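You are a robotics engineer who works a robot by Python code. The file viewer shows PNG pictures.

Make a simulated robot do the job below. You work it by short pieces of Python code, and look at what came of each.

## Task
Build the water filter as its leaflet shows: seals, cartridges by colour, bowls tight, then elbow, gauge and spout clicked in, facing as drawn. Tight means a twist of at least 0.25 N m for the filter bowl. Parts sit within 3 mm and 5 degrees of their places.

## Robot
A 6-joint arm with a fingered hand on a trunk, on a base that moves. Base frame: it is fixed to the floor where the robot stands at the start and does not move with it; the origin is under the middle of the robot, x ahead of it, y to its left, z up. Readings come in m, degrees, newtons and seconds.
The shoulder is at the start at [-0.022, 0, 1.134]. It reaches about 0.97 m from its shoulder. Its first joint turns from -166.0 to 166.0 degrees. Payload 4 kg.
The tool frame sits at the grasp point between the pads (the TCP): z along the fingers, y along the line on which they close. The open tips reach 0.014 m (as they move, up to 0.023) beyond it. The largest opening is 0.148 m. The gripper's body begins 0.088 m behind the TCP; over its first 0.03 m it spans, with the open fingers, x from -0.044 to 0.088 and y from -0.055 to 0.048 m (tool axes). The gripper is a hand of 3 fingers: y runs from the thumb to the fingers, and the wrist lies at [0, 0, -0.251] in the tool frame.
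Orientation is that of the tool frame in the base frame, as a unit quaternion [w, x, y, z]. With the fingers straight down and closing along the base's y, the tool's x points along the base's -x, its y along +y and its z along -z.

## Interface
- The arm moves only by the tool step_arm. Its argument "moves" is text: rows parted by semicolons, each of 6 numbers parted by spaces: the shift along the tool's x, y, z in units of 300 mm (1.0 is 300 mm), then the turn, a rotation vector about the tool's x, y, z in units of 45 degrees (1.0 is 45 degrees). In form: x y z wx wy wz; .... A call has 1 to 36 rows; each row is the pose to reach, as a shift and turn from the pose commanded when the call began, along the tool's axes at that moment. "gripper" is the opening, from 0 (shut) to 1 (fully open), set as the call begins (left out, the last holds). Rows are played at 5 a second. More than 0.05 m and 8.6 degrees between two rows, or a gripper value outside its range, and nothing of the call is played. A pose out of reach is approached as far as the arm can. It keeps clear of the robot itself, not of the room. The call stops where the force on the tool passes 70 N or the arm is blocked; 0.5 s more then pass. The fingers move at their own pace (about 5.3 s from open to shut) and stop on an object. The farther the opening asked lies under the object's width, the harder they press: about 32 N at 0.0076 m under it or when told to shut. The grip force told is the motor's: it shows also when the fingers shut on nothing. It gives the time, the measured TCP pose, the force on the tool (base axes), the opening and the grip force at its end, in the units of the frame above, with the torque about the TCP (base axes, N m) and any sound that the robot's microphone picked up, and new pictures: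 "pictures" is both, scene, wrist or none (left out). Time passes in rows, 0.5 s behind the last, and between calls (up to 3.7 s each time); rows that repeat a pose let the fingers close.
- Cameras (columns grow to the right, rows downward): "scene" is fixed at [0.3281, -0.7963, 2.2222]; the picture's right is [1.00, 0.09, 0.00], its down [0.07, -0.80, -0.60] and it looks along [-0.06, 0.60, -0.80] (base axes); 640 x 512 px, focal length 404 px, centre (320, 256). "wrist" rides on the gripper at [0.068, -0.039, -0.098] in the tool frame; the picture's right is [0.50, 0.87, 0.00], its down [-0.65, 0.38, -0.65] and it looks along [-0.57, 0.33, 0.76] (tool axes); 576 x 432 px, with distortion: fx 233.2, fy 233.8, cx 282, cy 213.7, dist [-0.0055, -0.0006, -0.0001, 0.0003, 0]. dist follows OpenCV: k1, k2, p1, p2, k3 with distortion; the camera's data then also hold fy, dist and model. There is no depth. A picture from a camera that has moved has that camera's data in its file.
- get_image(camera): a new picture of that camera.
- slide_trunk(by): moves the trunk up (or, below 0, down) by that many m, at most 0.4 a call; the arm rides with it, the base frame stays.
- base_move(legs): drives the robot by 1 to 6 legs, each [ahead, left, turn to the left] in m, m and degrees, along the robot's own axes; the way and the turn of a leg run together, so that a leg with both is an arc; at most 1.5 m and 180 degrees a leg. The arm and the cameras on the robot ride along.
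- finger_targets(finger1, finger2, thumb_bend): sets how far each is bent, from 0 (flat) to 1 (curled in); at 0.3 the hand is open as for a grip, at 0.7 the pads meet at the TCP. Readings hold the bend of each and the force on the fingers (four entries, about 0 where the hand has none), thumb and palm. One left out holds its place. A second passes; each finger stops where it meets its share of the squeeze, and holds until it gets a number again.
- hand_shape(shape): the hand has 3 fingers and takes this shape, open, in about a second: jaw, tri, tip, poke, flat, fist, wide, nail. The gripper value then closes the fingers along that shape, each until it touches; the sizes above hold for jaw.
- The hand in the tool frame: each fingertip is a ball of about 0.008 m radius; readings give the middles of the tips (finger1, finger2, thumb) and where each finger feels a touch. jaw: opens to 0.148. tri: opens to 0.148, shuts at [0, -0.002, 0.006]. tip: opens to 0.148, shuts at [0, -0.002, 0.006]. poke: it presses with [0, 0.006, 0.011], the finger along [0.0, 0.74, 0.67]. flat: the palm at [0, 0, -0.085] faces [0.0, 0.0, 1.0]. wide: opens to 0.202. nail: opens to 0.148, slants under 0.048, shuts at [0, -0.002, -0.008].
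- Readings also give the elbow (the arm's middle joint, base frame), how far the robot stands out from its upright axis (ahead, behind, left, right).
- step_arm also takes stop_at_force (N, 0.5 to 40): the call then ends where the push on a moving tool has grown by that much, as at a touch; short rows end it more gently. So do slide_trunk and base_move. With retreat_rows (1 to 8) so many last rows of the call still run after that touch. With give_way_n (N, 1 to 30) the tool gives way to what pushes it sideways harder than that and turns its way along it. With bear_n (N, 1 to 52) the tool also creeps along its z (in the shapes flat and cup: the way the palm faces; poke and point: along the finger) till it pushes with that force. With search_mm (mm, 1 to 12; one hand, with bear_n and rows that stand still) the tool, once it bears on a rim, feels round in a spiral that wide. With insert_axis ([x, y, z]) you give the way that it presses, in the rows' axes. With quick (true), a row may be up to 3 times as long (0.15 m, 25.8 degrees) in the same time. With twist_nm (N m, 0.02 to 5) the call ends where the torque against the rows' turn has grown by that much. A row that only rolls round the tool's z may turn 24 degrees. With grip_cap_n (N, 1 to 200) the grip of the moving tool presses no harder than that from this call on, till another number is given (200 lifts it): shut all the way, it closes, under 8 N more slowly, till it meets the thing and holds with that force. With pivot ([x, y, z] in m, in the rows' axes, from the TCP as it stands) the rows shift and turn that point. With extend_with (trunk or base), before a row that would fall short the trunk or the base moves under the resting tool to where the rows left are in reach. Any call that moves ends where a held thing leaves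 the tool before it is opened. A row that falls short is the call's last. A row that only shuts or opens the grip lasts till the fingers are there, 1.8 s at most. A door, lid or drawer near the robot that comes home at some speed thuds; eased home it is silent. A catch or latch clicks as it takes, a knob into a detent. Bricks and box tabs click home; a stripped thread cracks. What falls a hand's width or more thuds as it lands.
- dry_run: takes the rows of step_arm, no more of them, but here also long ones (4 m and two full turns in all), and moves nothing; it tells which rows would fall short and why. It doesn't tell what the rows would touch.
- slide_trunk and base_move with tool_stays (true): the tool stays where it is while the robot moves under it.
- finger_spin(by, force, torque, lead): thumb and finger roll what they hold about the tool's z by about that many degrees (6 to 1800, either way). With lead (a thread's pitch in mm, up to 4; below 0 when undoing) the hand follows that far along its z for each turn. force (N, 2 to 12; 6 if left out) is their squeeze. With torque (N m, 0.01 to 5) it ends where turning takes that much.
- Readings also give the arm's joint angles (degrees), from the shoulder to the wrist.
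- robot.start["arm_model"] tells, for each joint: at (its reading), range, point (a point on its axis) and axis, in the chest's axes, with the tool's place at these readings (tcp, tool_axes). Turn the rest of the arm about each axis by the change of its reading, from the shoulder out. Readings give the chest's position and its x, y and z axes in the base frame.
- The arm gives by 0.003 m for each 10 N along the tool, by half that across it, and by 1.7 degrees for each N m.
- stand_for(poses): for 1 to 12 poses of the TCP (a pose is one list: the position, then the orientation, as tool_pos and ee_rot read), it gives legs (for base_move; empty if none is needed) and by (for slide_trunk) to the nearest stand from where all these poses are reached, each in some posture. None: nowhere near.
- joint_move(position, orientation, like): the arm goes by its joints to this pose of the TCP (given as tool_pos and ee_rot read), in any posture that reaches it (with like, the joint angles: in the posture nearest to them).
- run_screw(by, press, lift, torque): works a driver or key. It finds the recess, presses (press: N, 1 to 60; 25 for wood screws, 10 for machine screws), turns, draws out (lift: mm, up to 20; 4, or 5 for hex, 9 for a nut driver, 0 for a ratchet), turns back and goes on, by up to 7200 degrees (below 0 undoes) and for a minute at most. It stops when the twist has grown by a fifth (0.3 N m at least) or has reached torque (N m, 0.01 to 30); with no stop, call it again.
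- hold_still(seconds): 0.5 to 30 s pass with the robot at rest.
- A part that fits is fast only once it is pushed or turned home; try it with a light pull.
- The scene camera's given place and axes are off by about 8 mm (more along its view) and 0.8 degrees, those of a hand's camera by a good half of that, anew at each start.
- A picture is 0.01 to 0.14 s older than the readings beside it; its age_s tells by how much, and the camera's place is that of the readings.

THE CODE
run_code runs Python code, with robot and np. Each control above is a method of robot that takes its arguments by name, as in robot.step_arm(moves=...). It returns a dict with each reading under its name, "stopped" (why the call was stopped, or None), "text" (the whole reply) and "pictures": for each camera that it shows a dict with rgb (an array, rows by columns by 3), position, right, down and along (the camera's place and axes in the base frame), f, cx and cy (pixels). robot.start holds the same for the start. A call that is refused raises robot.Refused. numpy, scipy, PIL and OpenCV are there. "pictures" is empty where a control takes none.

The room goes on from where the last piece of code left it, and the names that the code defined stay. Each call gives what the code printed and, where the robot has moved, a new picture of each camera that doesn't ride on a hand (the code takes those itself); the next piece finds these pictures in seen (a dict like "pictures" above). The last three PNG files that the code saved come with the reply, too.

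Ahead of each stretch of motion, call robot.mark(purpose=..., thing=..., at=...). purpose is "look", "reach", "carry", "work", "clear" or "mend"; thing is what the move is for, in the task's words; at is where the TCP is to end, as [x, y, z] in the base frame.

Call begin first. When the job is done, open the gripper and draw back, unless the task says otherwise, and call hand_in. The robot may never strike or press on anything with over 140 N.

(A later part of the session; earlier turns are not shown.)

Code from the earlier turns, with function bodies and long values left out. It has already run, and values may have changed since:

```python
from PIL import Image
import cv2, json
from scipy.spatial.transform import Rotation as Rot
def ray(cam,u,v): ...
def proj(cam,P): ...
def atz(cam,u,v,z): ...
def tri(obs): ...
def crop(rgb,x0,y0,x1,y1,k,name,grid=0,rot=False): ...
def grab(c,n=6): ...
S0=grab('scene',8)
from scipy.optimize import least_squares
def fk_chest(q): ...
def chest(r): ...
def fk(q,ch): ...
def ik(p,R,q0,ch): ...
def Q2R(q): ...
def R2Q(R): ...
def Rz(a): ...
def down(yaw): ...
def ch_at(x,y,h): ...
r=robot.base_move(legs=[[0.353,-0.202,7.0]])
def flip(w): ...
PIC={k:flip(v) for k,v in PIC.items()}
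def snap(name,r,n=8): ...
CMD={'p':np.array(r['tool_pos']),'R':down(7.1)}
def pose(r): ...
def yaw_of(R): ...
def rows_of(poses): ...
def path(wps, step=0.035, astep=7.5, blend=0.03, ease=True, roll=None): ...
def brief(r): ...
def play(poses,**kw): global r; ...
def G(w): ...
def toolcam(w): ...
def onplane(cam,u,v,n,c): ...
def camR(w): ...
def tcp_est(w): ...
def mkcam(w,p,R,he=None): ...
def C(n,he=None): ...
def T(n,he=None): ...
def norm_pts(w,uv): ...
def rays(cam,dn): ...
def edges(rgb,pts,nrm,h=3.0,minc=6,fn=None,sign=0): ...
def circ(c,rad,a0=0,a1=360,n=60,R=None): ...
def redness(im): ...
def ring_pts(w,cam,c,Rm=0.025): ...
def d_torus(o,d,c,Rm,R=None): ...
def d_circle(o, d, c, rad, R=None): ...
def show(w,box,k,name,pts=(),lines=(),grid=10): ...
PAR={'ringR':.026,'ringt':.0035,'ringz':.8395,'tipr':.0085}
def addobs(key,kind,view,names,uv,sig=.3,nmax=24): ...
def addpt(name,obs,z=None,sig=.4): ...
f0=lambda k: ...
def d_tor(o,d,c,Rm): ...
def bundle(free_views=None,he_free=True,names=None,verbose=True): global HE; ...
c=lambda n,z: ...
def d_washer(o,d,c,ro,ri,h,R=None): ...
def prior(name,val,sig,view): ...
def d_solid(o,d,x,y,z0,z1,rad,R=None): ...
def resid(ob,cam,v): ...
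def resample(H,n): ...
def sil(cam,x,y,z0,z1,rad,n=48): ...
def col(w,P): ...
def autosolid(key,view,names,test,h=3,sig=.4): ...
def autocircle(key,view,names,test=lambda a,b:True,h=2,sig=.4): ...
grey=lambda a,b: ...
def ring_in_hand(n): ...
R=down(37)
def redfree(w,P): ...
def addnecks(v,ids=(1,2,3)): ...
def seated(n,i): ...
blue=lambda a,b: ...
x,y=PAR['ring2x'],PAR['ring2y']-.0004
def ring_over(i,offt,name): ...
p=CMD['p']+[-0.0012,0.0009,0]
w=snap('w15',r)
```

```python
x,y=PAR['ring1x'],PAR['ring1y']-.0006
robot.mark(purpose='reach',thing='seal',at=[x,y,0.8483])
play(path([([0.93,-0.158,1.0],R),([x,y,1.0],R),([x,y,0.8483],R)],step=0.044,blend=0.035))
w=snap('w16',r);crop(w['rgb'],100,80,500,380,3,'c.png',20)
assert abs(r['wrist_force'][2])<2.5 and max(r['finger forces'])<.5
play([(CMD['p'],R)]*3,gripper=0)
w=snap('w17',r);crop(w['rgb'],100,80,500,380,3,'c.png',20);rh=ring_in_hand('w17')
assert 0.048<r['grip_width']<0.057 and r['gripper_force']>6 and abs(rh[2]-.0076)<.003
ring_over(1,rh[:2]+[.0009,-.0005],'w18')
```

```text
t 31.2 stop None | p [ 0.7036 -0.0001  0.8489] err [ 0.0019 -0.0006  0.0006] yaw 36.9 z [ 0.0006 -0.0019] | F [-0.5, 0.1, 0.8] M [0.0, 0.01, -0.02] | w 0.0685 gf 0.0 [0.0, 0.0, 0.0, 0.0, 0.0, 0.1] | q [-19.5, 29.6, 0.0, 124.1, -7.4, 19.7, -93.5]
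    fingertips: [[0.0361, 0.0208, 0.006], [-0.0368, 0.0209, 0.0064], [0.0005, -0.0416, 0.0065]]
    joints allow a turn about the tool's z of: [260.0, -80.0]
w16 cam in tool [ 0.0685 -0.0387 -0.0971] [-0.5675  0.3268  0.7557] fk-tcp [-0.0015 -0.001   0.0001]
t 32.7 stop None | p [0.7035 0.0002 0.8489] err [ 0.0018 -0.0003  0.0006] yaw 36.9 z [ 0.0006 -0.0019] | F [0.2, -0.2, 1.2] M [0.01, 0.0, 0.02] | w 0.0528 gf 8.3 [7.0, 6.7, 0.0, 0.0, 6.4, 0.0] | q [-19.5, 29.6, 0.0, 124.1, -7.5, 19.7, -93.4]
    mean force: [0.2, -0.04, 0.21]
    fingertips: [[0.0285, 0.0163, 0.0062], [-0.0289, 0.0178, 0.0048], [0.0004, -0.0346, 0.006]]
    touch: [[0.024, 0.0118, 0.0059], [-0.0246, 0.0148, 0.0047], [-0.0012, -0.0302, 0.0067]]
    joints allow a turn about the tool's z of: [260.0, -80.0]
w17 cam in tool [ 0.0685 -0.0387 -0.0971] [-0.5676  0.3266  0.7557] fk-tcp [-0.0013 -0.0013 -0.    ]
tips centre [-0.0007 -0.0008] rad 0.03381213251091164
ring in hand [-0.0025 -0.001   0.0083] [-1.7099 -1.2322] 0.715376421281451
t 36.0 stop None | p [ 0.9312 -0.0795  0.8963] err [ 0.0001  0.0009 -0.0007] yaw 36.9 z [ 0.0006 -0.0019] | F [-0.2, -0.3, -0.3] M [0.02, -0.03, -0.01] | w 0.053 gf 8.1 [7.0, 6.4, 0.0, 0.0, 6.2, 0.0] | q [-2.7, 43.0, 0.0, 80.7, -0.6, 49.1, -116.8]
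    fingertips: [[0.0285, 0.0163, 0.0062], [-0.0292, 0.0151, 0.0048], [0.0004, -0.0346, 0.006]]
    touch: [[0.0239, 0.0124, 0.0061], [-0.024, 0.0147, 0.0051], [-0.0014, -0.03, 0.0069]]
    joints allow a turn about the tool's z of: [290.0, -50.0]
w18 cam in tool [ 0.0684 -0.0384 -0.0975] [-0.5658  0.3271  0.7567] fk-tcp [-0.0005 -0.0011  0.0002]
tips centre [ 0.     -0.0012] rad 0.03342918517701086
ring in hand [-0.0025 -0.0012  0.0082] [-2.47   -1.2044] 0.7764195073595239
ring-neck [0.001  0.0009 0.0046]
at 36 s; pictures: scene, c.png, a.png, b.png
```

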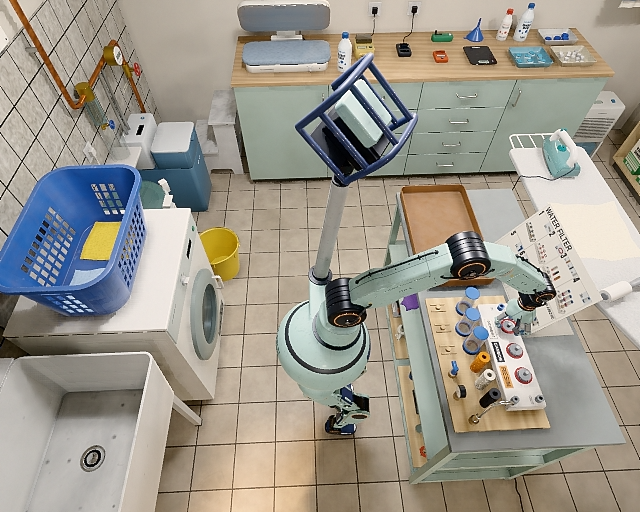

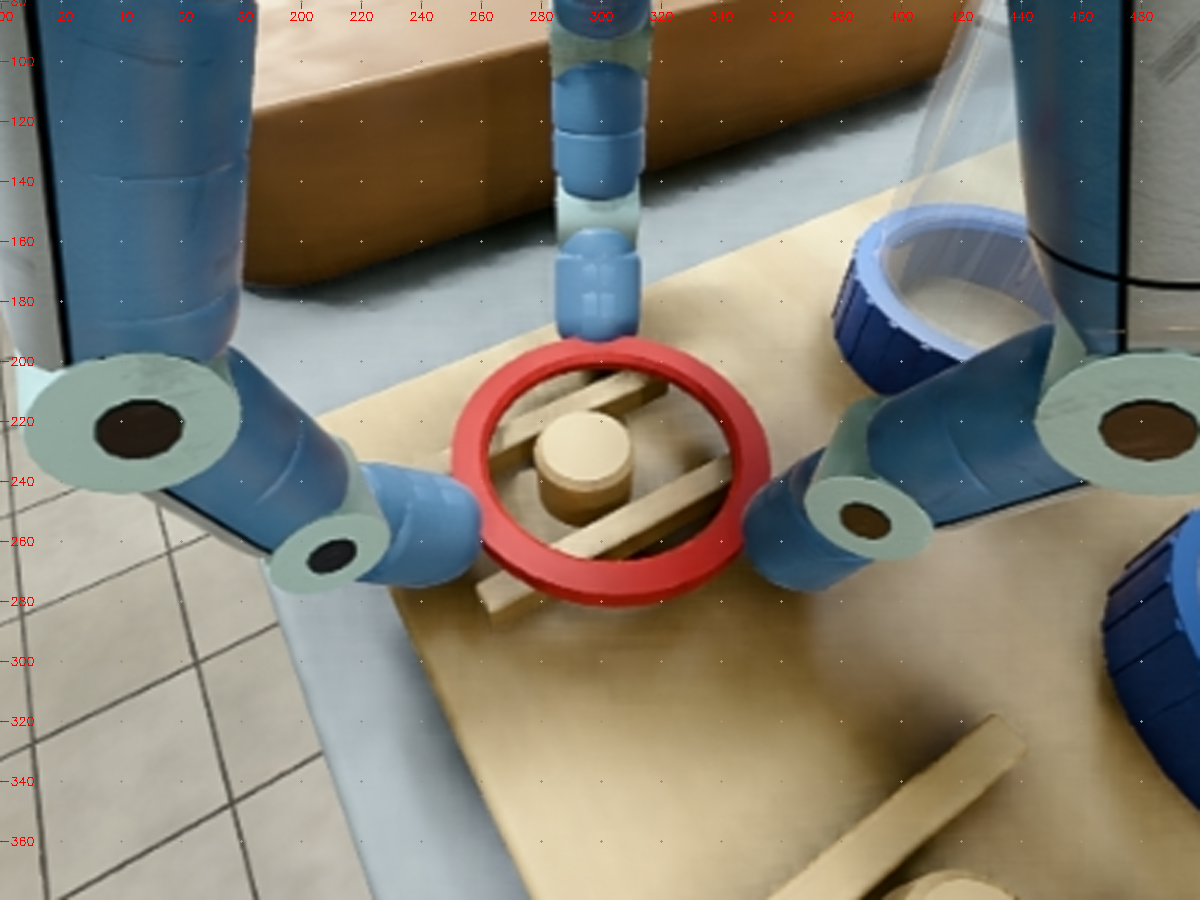

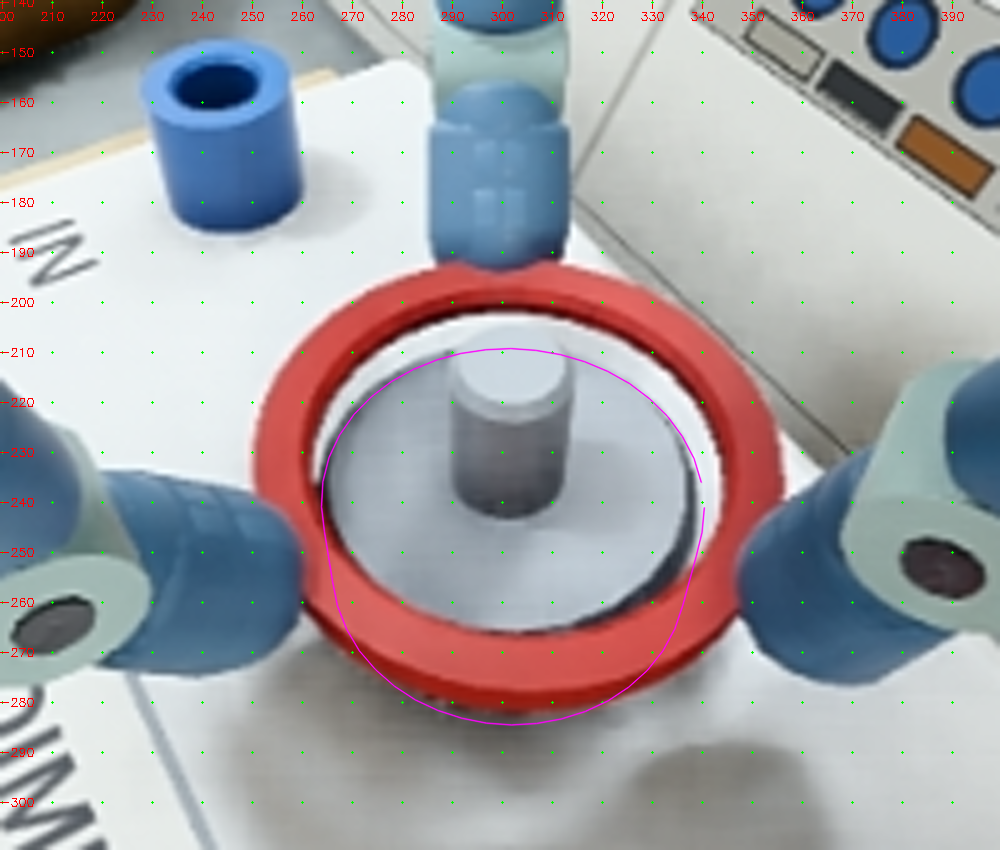

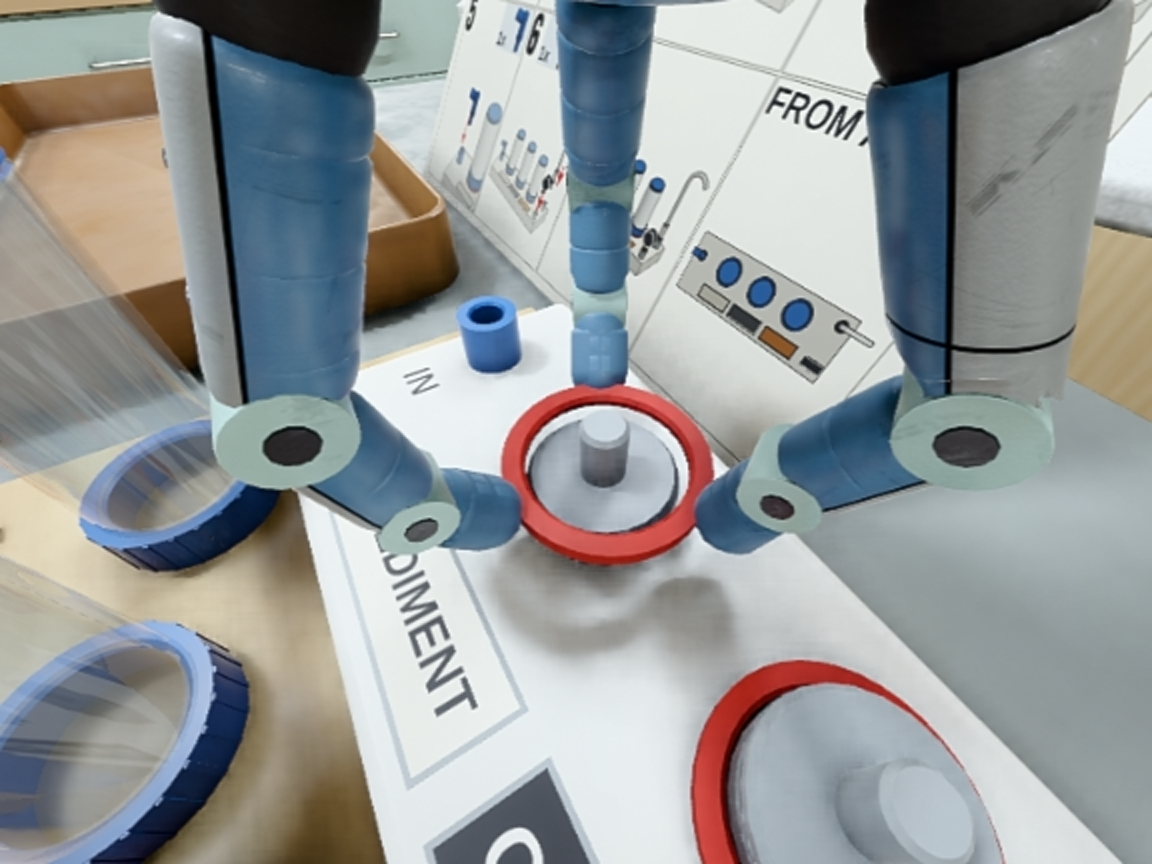

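```python
p=CMD['p']+[-0.0004,0.0001,0]
play([(np.r_[p[:2],z],R) for z in (.8945,.890,.8858)],stop_at_force=4)
w=snap('w19',r)
assert not r['stopped'] and abs(r['wrist_force'][2])<2.5
robot.mark(purpose='clear',thing='seal',at=[p[0],p[1],0.93])
play([(np.r_[p[:2],z],R) for z in (.8855,.8855,.8855,.890,.905,.93)],gripper=G(0.064))
w=snap('w20',r);crop(w['rgb'],160,40,460,360,4,'a.png',10);seated('w20',1)
crop(PIC['w19']['rgb'],300,55,450,190,9,'b.png')
```

```text
t 36.9 stop None | p [ 0.9296 -0.0794  0.8865] err [-0.0011  0.0009  0.0007] yaw 36.9 z [ 0.0006 -0.0019] | F [0.3, -1.0, 0.1] M [-0.01, -0.01, -0.02] | w 0.053 gf 8.2 [7.0, 5.9, 0.0, 0.1, 6.4, 0.0] | q [-2.8, 43.9, 0.0, 80.8, -0.6, 48.1, -116.7]
    fingertips: [[0.0285, 0.0163, 0.0062], [-0.0289, 0.0166, 0.0057], [0.0004, -0.0346, 0.006]]
    touch: [[0.0245, 0.0116, 0.0057], [-0.0231, 0.0148, 0.0062], [0.0003, -0.0304, 0.0069]]
    joints allow a turn about the tool's z of: [290.0, -50.0]
w19 cam in tool [ 0.0675 -0.0393 -0.0969] [-0.5661  0.326   0.7571] fk-tcp [ 0.0006 -0.0001  0.    ]
t 39.2 stop None | p [ 0.9317 -0.0793  0.9322] err [0.001  0.001  0.0022] yaw 36.9 z [ 0.0025 -0.0013] | F [0.6, -0.4, 0.4] M [0.01, 0.04, -0.01] | w 0.0636 gf 0.0 [0.0, 0.0, 0.0, 0.1, 0.1, 0.0] | q [-2.8, 39.9, 0.0, 80.1, -0.6, 52.7, -116.7]
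    fingertips: [[0.0347, 0.0198, 0.0068], [-0.0342, 0.0201, 0.0061], [-0.0004, -0.0396, 0.0058]]
    joints allow a turn about the tool's z of: [290.0, -50.0]
w20 cam in tool [ 0.0677 -0.0391 -0.0957] [-0.566   0.3266  0.7569] fk-tcp [-0.0004 -0.0004 -0.0004]
seal 1 off [0.0012 0.0007 0.001 ] [-1.4768  0.7023]
at 39 s; pictures: scene, a.png, b.png
```

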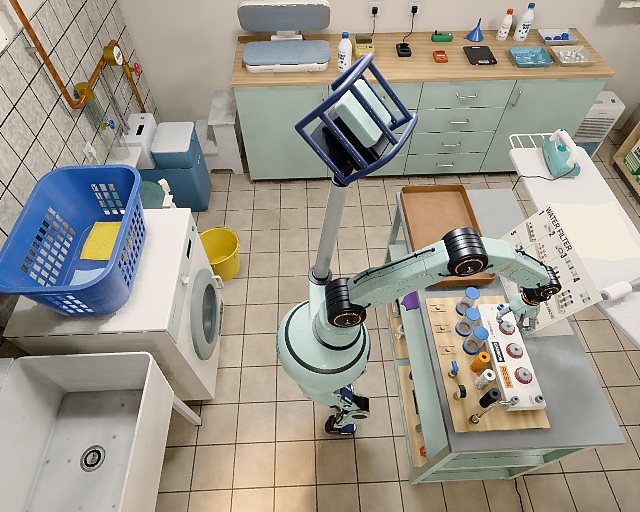

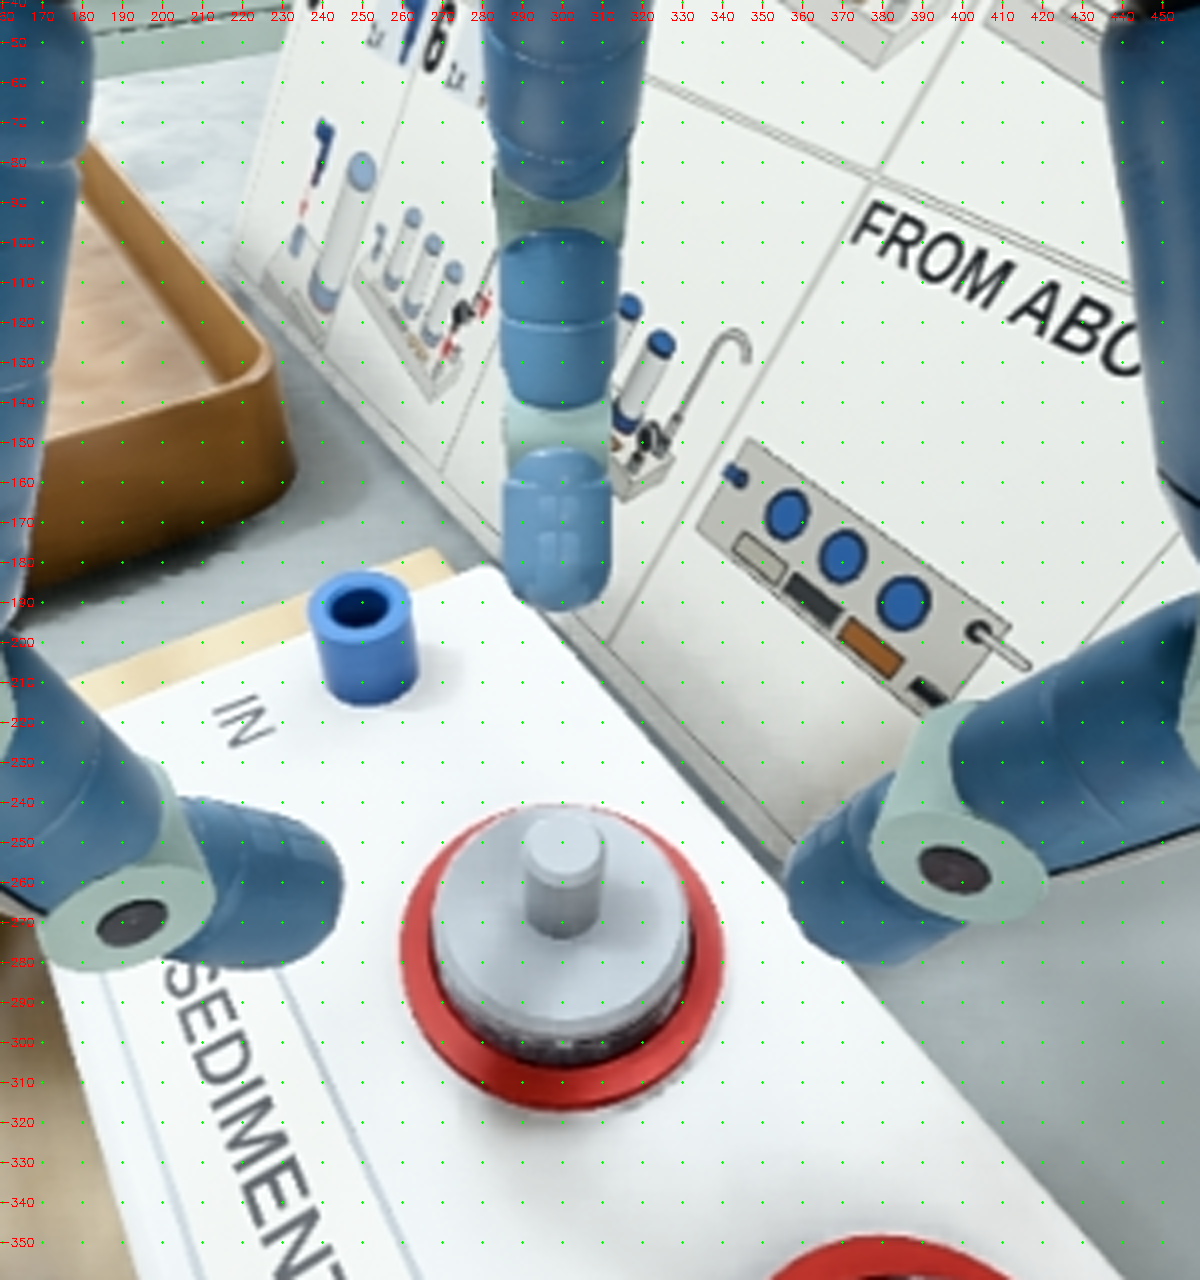

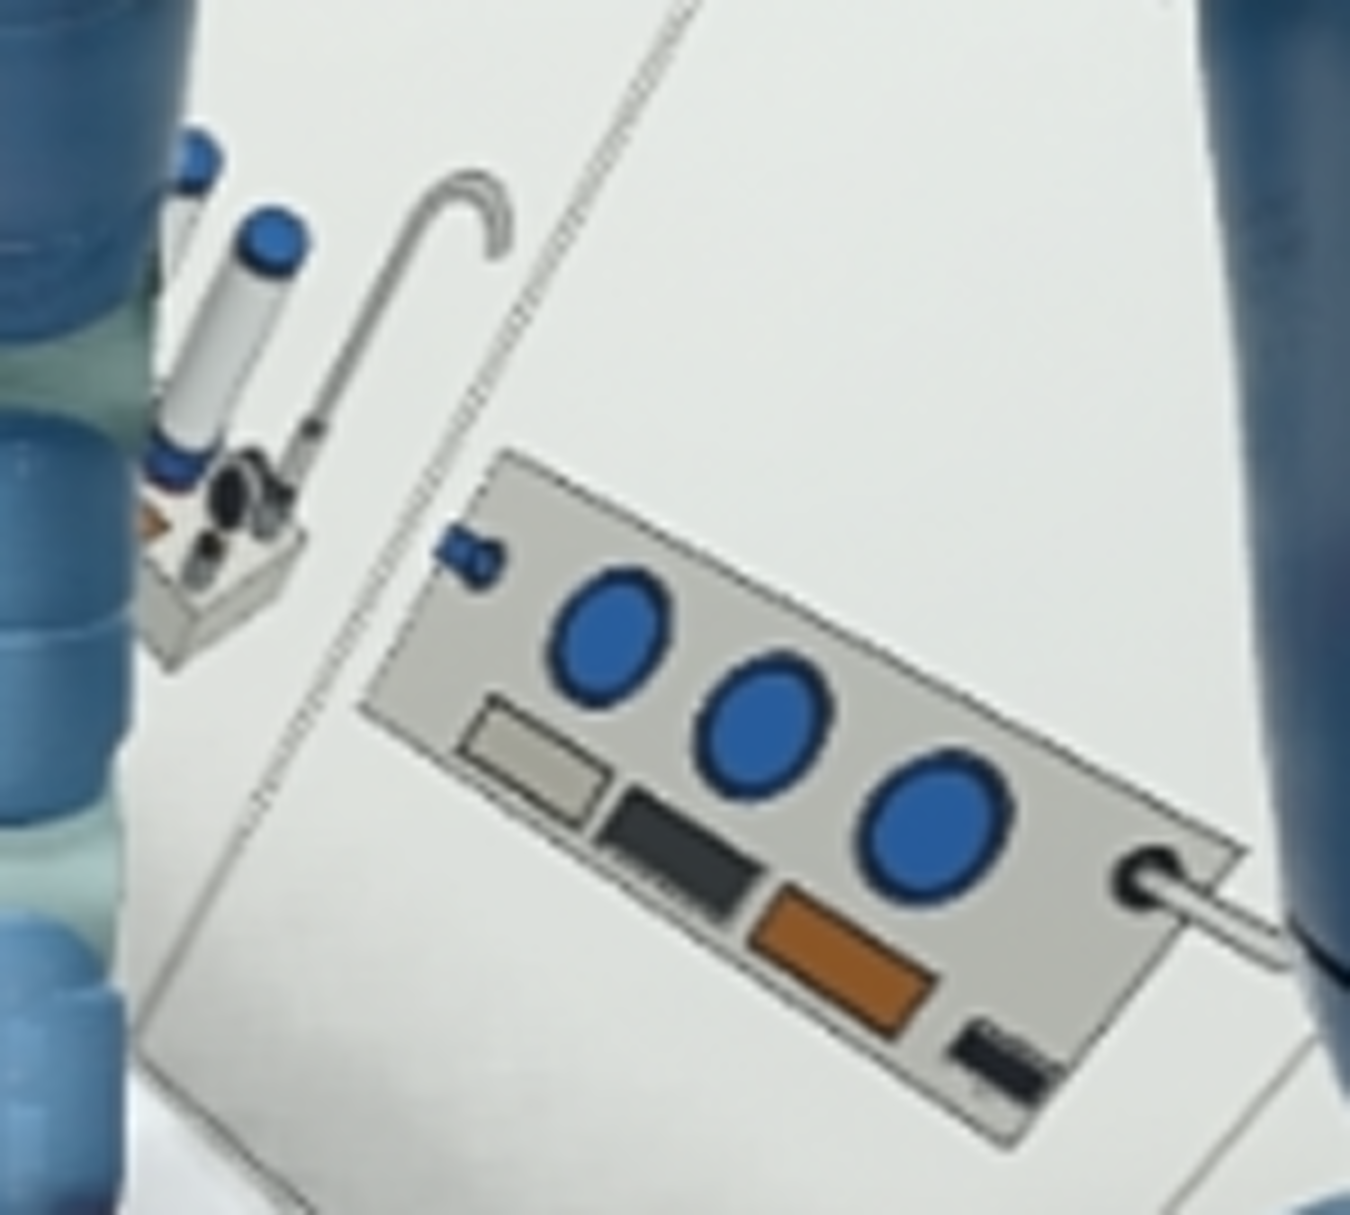

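```python
L1,_=tri([(C('w20'),346.3,148.8),(C('w19'),355.6,104.5)]);L2,_=tri([(C('w20'),412,196),(C('w19'),438.2,149.2),(C('w15'),345.7,144.5)])
L3,_=tri([(C('w19'),411.8,182.2),(C('w15'),332,167),(C('w2'),387,122.5)]);L4,_=tri([(C('w20'),378,84),(C('w15'),322,58.5)])
L5,_=tri([(C('w15'),323,218),(C('w7'),280,193)])
print(L1,L2,L3,L4,L5)
Ps=np.array([L1,L2,L3,L4,L5]);cL_=Ps.mean(0);nL=np.linalg.svd(Ps-cL_)[2][2];nL*=-np.sign(nL[0]);eu=np.cross([0,0,1],nL);eu/=np.linalg.norm(eu);ev=np.cross(nL,eu);print(nL,eu,ev)
def rect(n,u0,u1,v0,v1,res):
    U,V=np.meshgrid(np.arange(u0,u1,res),np.arange(v1,v0,-res));P=L1+U[...,None]*eu+V[...,None]*ev
    uv=proj(C(n),P.reshape(-1,3)).reshape(*U.shape,2).astype(np.float32)
    return cv2.remap(PIC[n]['rgb'],uv[...,0],uv[...,1],cv2.INTER_LANCZOS4)
Image.fromarray(np.vstack([rect(n,-.06,.105,-.05,.03,.00014) for n in ('w18','w20')])).save('a.png')
Image.fromarray(np.vstack([np.hstack([rect(n,.06,.105,-.042,0.003,.0001)[:450,:450] for n in ns]) for ns in (('w18','w19','w20'),('w13','w14','w15'))])).save('b.png')
Image.fromarray(np.vstack([rect(n,-.34,.0,-.07,.11,.0003) for n in ('w13','w3')])).save('c.png')
```

```text
[1.0355 0.0278 0.8858] [ 1.0458 -0.0581  0.8889] [ 1.03   -0.0621  0.8675] [1.0593 0.0312 0.9438] [ 1.0072 -0.0927  0.8259]
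[-0.8796 -0.0724  0.4702] [ 0.082  -0.9966  0.    ] [0.4687 0.0386 0.8825]
at 39 s; pictures: a.png, b.png, c.png
```

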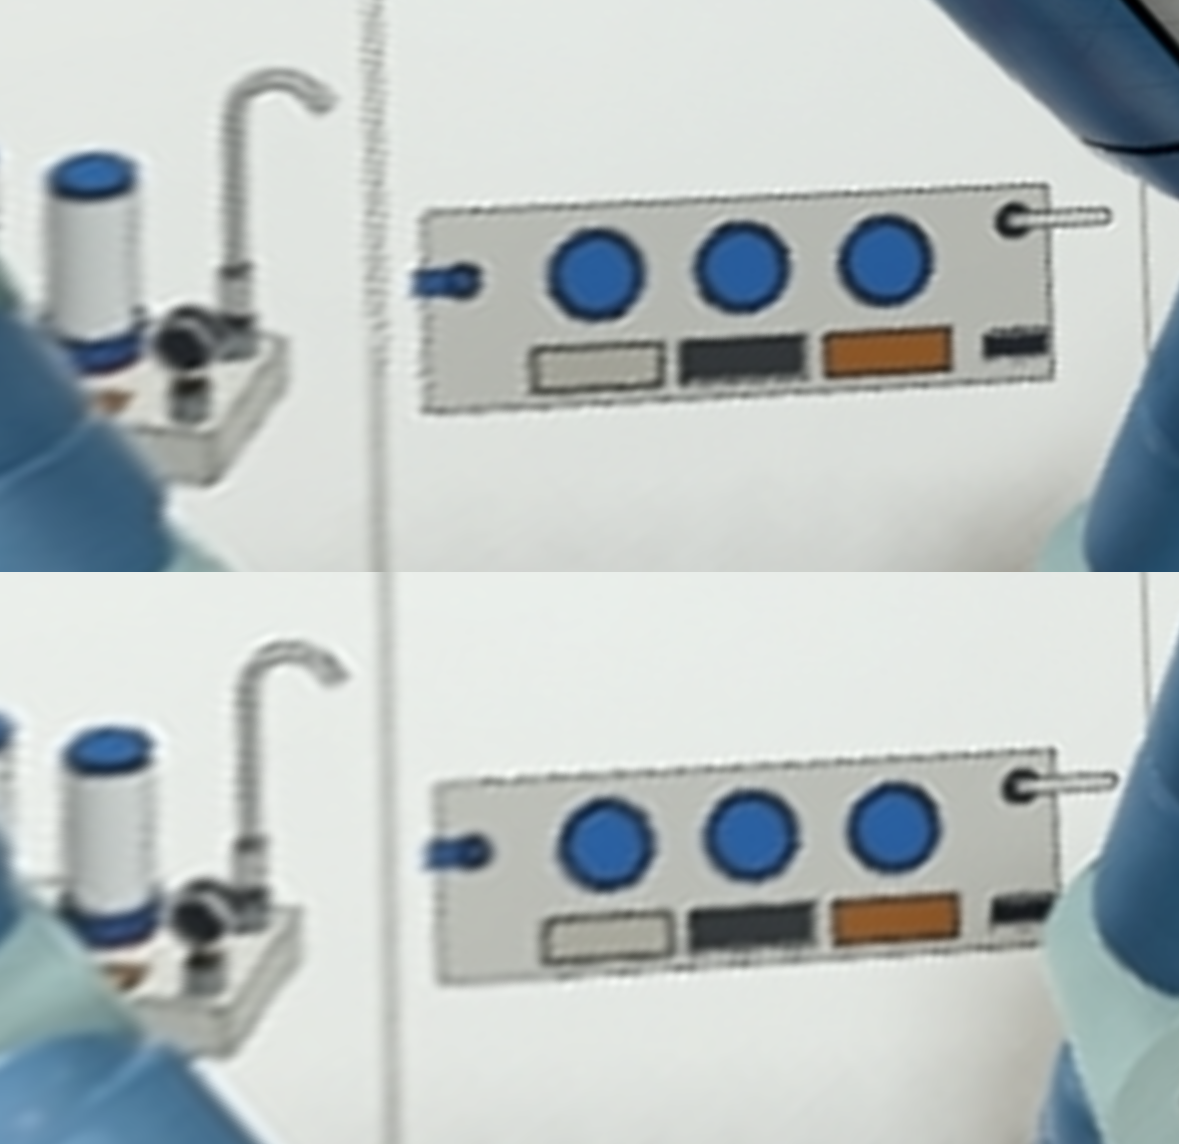

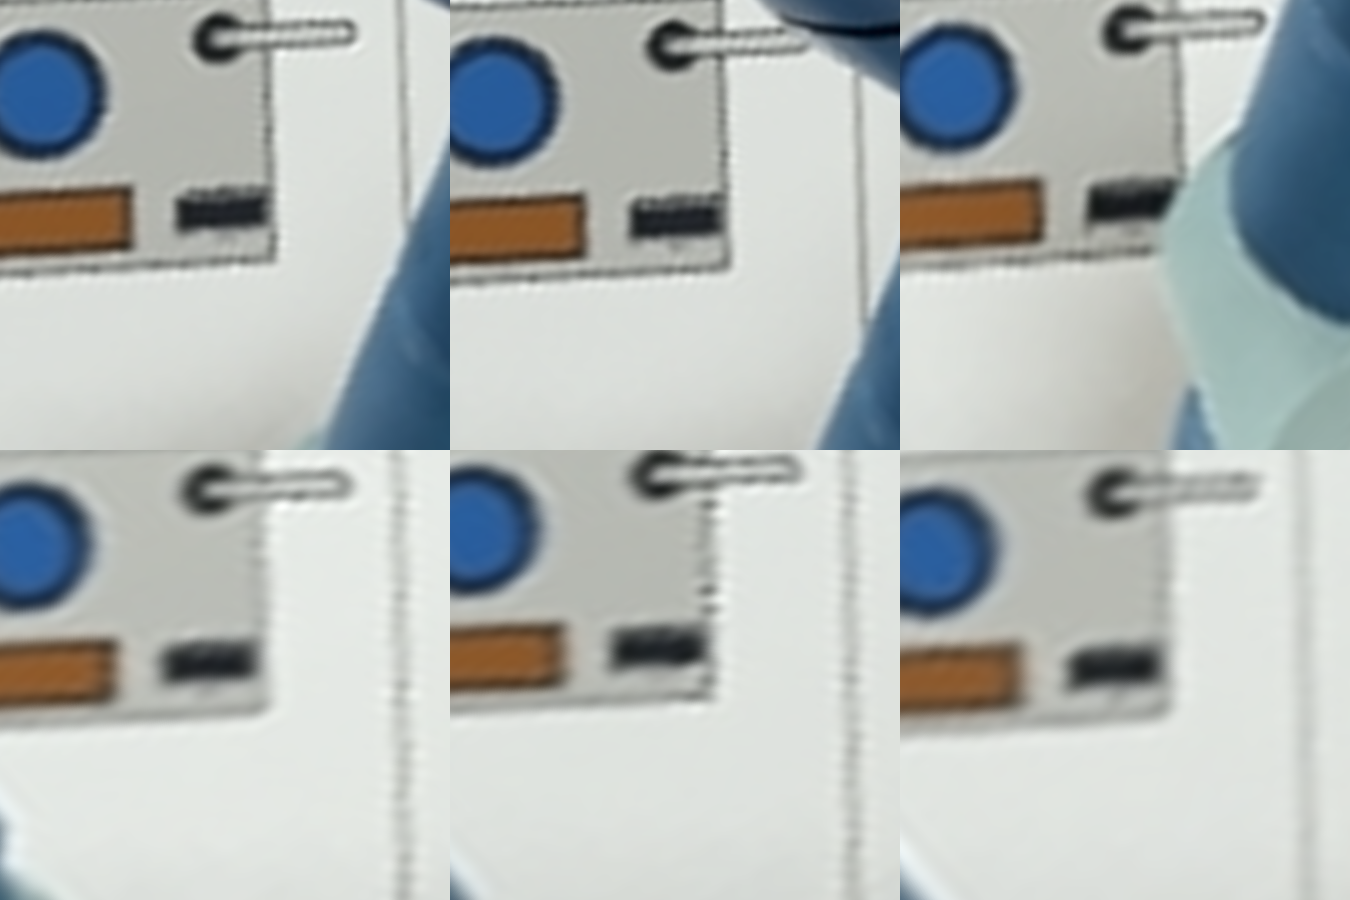

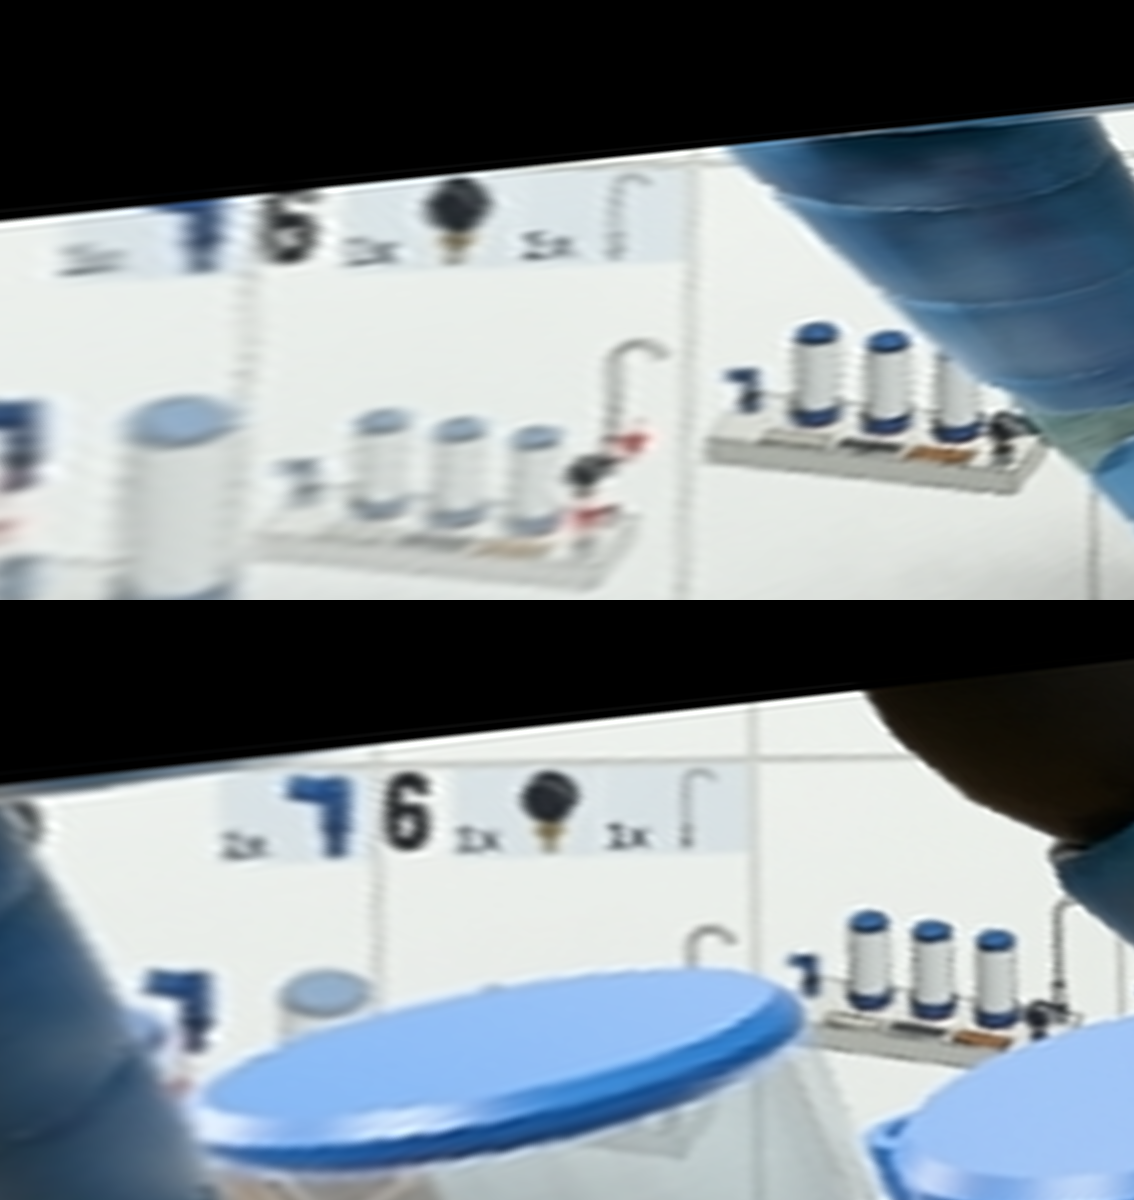

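```python
SP=[(c('orange','cartz'),(483.6,356.4)),(c('white','cartz'),(489.1,374.1)),(c('black','cartz'),(494.6,392.8)),(c('bowl3','bowlz'),(480.5,332.0)),(c('bowl2','bowlz'),(478.9,310.4)),(c('bowl1','bowlz'),(472,292.4)),(c('ring3','ringz'),(447.9,348.6)),(c('ring2','ringz'),(442.8,326.8)),(c('ring1','ringz'),(437.9,306.6)),(c('in','sockz'),(501,305.2)),(c('out','sockz'),(540.1,397.4)),(c('g','sockz'),(515.4,398.4)),(c('cL','boardz'),(424.8,297.9)),(c('cR','boardz'),(454.5,431.2))]
def scam(x):
    o=dict(S0);M=camR(S0)@Rot.from_rotvec(x[3:]).as_matrix();o['position']=S0['position']+x[:3];o['right'],o['down'],o['along']=M.T;return o
q=least_squares(lambda x:np.r_[np.concatenate([proj(scam(x),P)-uv for P,uv in SP])/.25,x[:3]/.01,x[3:]/.015],np.zeros(6));SC=scam(q.x);print(q.x,np.std(q.fun[:-6])*.25)
crop(PIC['w1']['rgb'],285,100,345,235,9,'a.png',10)
crop(S0['rgb'],440,355,530,432,14,'b.png',10)
crop(PIC['w2']['rgb'],290,235,576,432,5,'c.png',10)
```

```text
[ 0.0044  0.0078 -0.0141 -0.0171 -0.0068 -0.0006] 0.17561114412798
at 39 s; pictures: a.png, b.png, c.png
```

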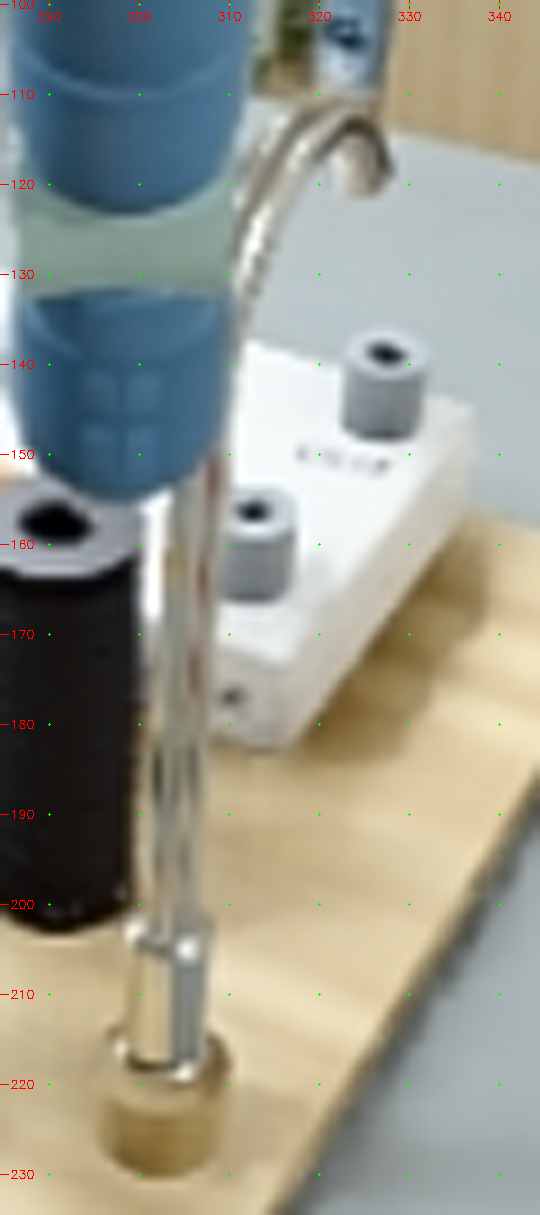

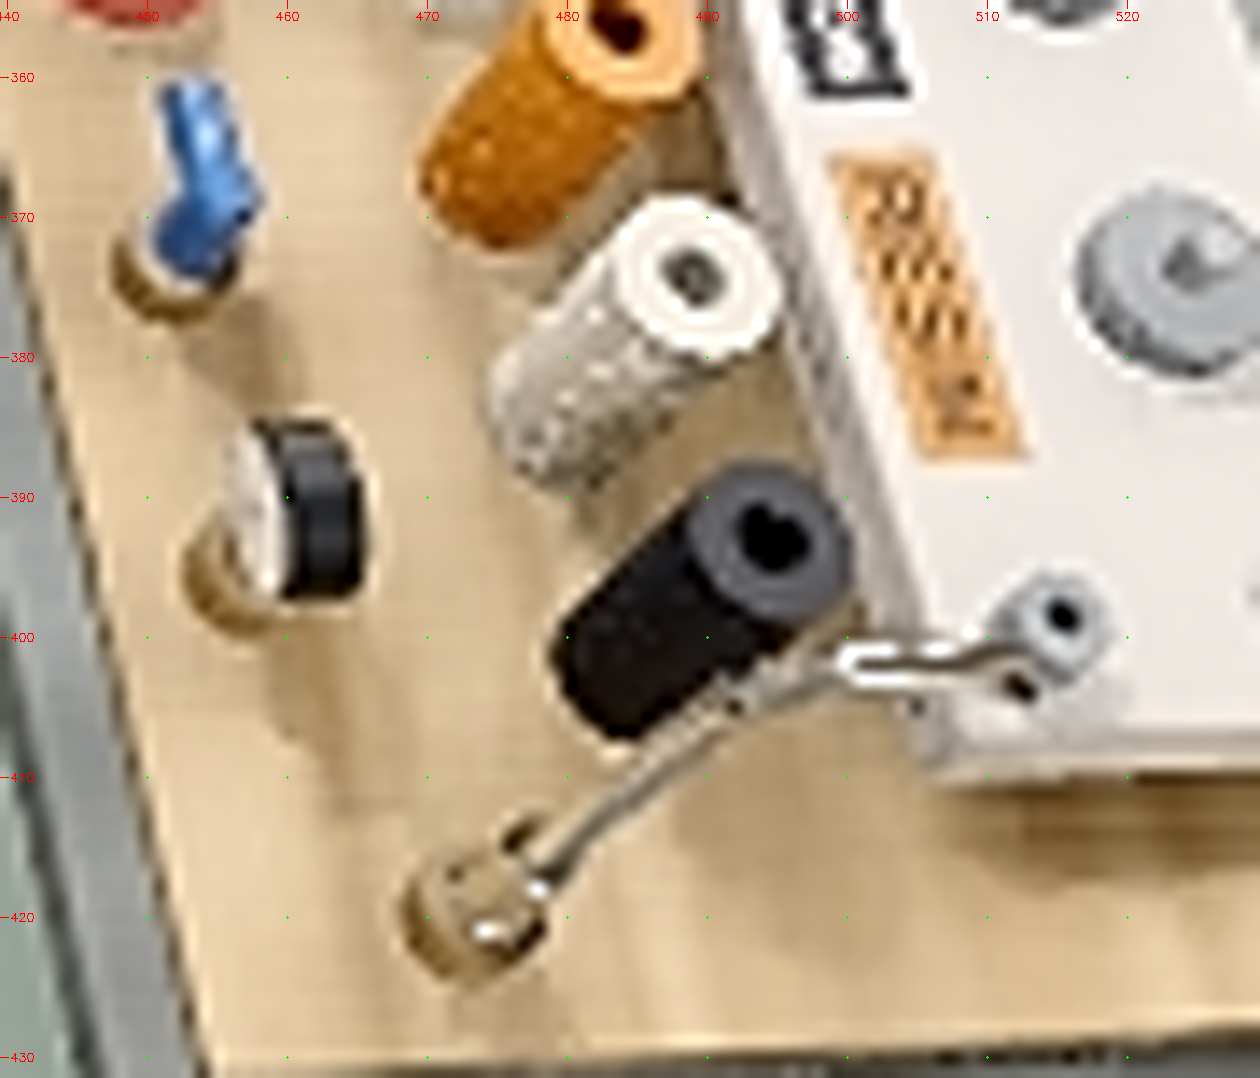

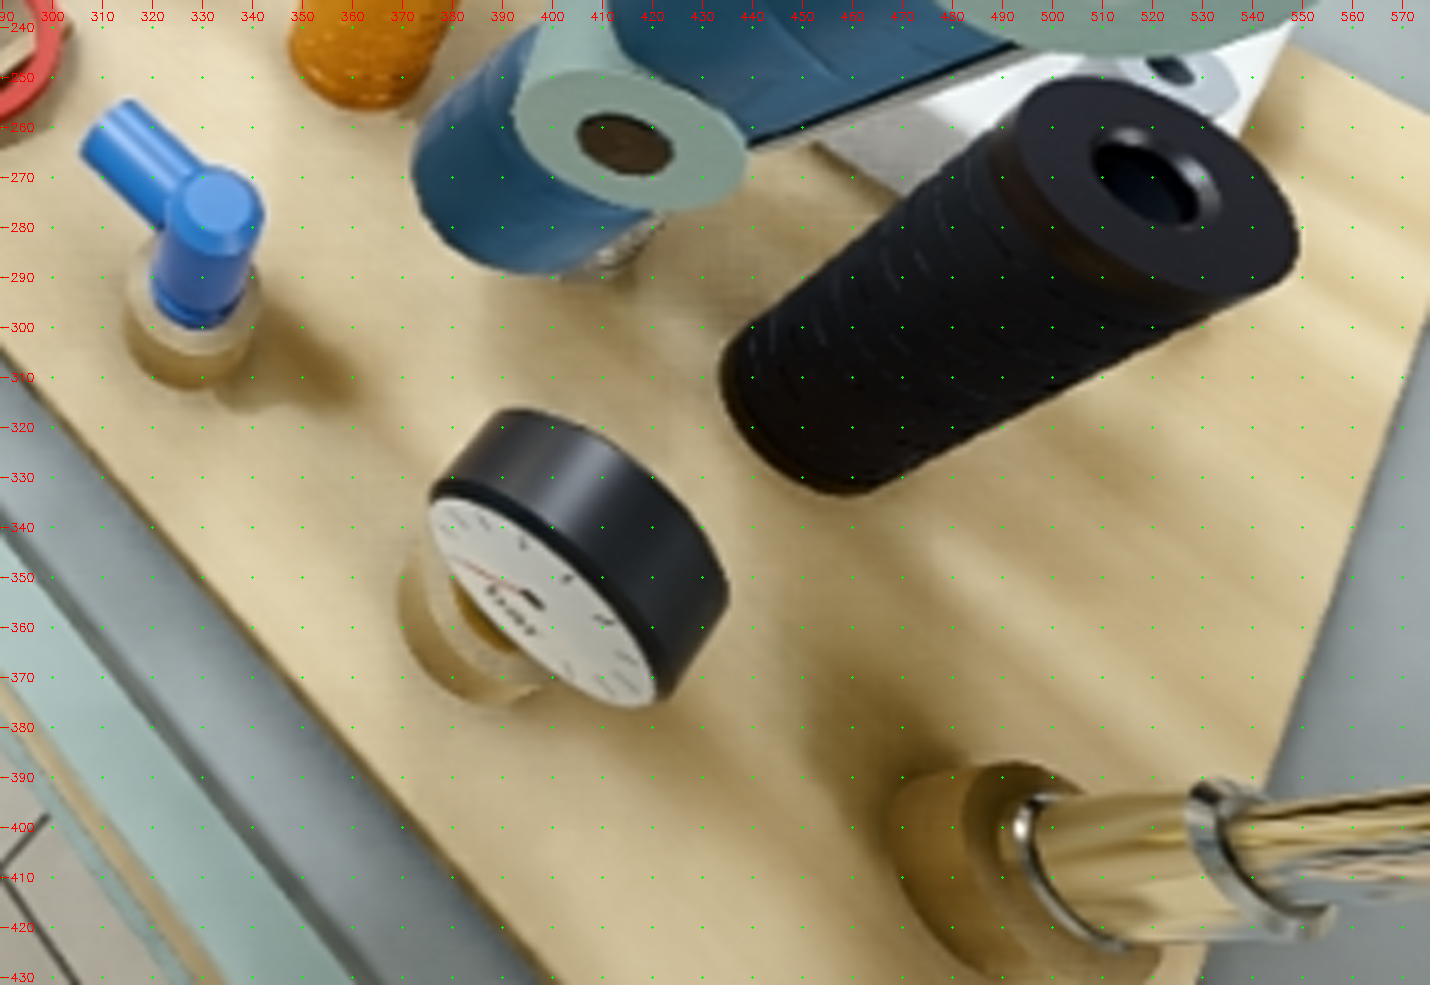

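```python
print('collar top',*tri([(C('w1'),303.2,202),(C('w2'),543,406),(C('w0'),575-153,431-306.3)]))
print('stand top',*tri([(C('w1'),302.8,216.7),(C('w2'),503,409),(SC,474.2,418.4)]))
sp=tri([(C('w1'),303.2,202),(C('w2'),543,406),(C('w0'),575-153,431-306.3)])[0]
ey=np.array([-np.sin(np.radians(8)),np.cos(np.radians(8)),0]);ex=np.array([ey[1],-ey[0],0])
for uv in [(307,150),(309,137),(312,127),(317,117.5),(322,113.5),(325,116),(325.7,120)]: print(uv,onplane(C('w1'),*uv,ey,ey@sp))
for uv in [(495,403.5),(500,402),(506,402),(510,401.5),(512.5,403.5)]: print('s',uv,onplane(SC,*uv,ey,ey@sp))
print('tip',*tri([(C('w1'),325.7,120),(SC,512.5,403.7)]))
PAR['cartr']=.0175
dark=lambda a,b:(a.max(1)<70)&(b.mean(1)>110)
orng=lambda a,b:(a[:,2]<.3*a[:,0])&(b[:,2]>.5*b[:,0])&(b[:,0]>130)
for it in range(2):
    E=[autosolid('blk',v,['blackx','blacky','boardz','cartz','cartr'],dark) for v in ('w1','w2')]+[autosolid('org',v,['orangex','orangey','boardz','cartz','cartr'],orng) for v in ('w1','w2','w3','w7','w8','w10')]
    bundle(verbose=it==1)
print([len(e) for e in E])
```

```text
collar top [ 0.7861 -0.4063  0.8904] [0.001, 0.0006, 0.0011]
stand top [ 0.7846 -0.4063  0.8542] [0.0008, 0.0003, 0.0006]
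(307, 150) [ 0.7894 -0.4058  0.9925]
(309, 137) [ 0.7936 -0.4052  1.0104]
(312, 127) [ 0.8013 -0.4041  1.0211]
(317, 117.5) [ 0.8158 -0.4021  1.0281]
(322, 113.5) [ 0.8323 -0.3998  1.0267]
(325, 116) [ 0.8449 -0.398   1.0179]
(325.7, 120) [ 0.8494 -0.3974  1.0098]
s (495, 403.5) [ 0.7936 -0.4052  1.0192]
s (500, 402) [ 0.8033 -0.4039  1.0323]
s (506, 402) [ 0.8214 -0.4013  1.0295]
s (510, 401.5) [ 0.8316 -0.3999  1.0327]
s (512.5, 403.5) [ 0.8471 -0.3977  1.0107]
tip [ 0.8468 -0.3986  1.0113] [0.0002, 0.0002]
HE mm [-0.1248  3.041   3.969 ] deg [0.0914 0.1076 0.1057] sd [0.3089 0.2673 0.4443] [0.0619 0.0695 0.0708]
w0 dp [0.1 0.3 0.4] [ 0.11 -0.22  0.12] p [ 0.2031 -0.3693  1.086 ]
w1 dp [0.1 1.2 0.2] [ 0.04 -0.04  0.08] p [ 0.6112 -0.5193  1.086 ]
w10 dp [ 0.1 -0.  -0.1] [-0.02 -0.07  0.04] p [ 0.9644 -0.2551  0.9401]
w13 dp [ 0.6 -0.2  0.2] [-0.01 -0.01 -0.03] p [ 0.9449 -0.168   0.8958]
w15 dp [-0.1  0.1 -0.1] [-0.01 -0.    0.01] p [ 0.943  -0.1661  0.9309]
w2 dp [-0.9 -0.3  0.3] [-0.17 -0.02 -0.06] p [ 0.6903 -0.2581  0.9945]
w3 dp [-0.  -0.3  1. ] [-0.09  0.09 -0.01] p [ 0.7218 -0.1716  0.9168]
w4 dp [-0.2 -0.9 -0.4] [-0.04  0.1  -0.01] p [ 0.7262 -0.1668  0.8464]
w7 dp [ 0.3  0.4 -0.6] [ 0.04 -0.04 -0.01] p [ 0.9643 -0.2441  0.9502]
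w8 dp [-0.2 -0.1 -0.3] [0.06 0.   0.03] p [ 0.9631 -0.2551  0.8974]
blackx 0.8316(0.4), blacky -0.3441(0.4), boardz 0.8313(0.4), bowl1x 0.7974(0.5), bowl1y 0.0039(0.6), bowl2x 0.8131(0.4), bowl2y -0.0658(0.5), bowl3x 0.8072(0.4), bowl3y -0.1498(0.4), bowlz 0.9548(0.4), cLx 0.6567(0.8), cLy 0.0383(1.3), cRx 0.7243(1.3), cRy -0.4451(1.1), capr 0.0248(0.2), capz0 0.9502(0.4), cartr 0.0176(0.1), cartz 0.9316(0.5), colr 0.0289(0.1), colz 0.8492(0.4), gx 0.9122(1.6), gy -0.3403(1.2), inx 0.9219(0.6), iny 0.0004(1.2), n1x 0.9328(0.4), n1y -0.0800(0.6), n2x 0.9451(0.4), n2y -0.1668(0.5), n3x 0.9572(0.4), n3y -0.2538(0.4), neckr 0.0212(0.1), neckz 0.8841(0.4), orangex 0.8143(0.3), orangey -0.2254(0.4), outx 0.9902(0.6), outy -0.3295(0.5), pegz 0.9032(0.6), ring1x 0.7016(0.5), ring1y 0.0008(0.8), ring2x 0.7135(0.4), ring2y -0.0830(0.6), ring3x 0.7256(0.4), ring3y -0.1669(0.5), ringh 0.0033(0.1), ringri 0.0225(0.1), ringro 0.0286(0.1), ringz 0.8406(0.5), sockz 0.8890(0.7), topz 0.8698(0.4), whitex 0.8222(1.1), whitey -0.2849(1.0), tipr 0.0080(0.2)
worst [(1.7, 'bowl3x', 'w2'), (1.4, 'ring3x', 'w4'), (1.4, 'ring2x', 'w4'), (1.3, 'bowl3x', 'w3'), (1.2, 'bowl3x', 'w1')]
[33, 42, 24, 29, 17, 20, 8, 20]
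at 39 s; pictures: none, as the robot has not moved
```

```python
x,y=PAR['orangex'],PAR['orangey'];R=down(-22)
robot.mark(purpose='reach',thing='orange cartridge',at=[x,y,0.9226])
play(path([([0.92,-0.10,0.995],down(25)),([x+.01,y+.012,0.995],R),([x,y,0.96],R)],step=0.042,blend=0.025),gripper=G(0.05))
w=snap('w21',r)
show(w,(0,0,576,432),2,'a.png',[],[sil(C('w21'),PAR[k+'x'],PAR[k+'y'],PAR['boardz'],PAR['cartz'],PAR['cartr'])[0] for k in ('orange','white')],grid=20)
```

```text
Traceback (most recent call last):
  File "code32", line 4, in <module>
    play(path([([0.92,-0.10,0.995],down(25)),([x+.01,y+.012,0.995],R),([x,y,0.96],R)],step=0.042,blend=0.025),gripper=G(0.05))
    ~~~~^^^^^^^^^^^^^^^^^^^^^^^^^^^^^^^^^^^^^^^^^^^^^^^^^^^^^^^^^^^^^^^^^^^^^^^^^^^^^^^^^^^^^^^^^^^^^^^^^^^^^^^^^^^^^^^^^^^^^^
  File "code8", line 51, in play
    r=robot.step_arm(moves=rows_of(poses),**kw)
Refused: row 3 steps farther than a row can; nothing moved
at 39 s; pictures: scene
```

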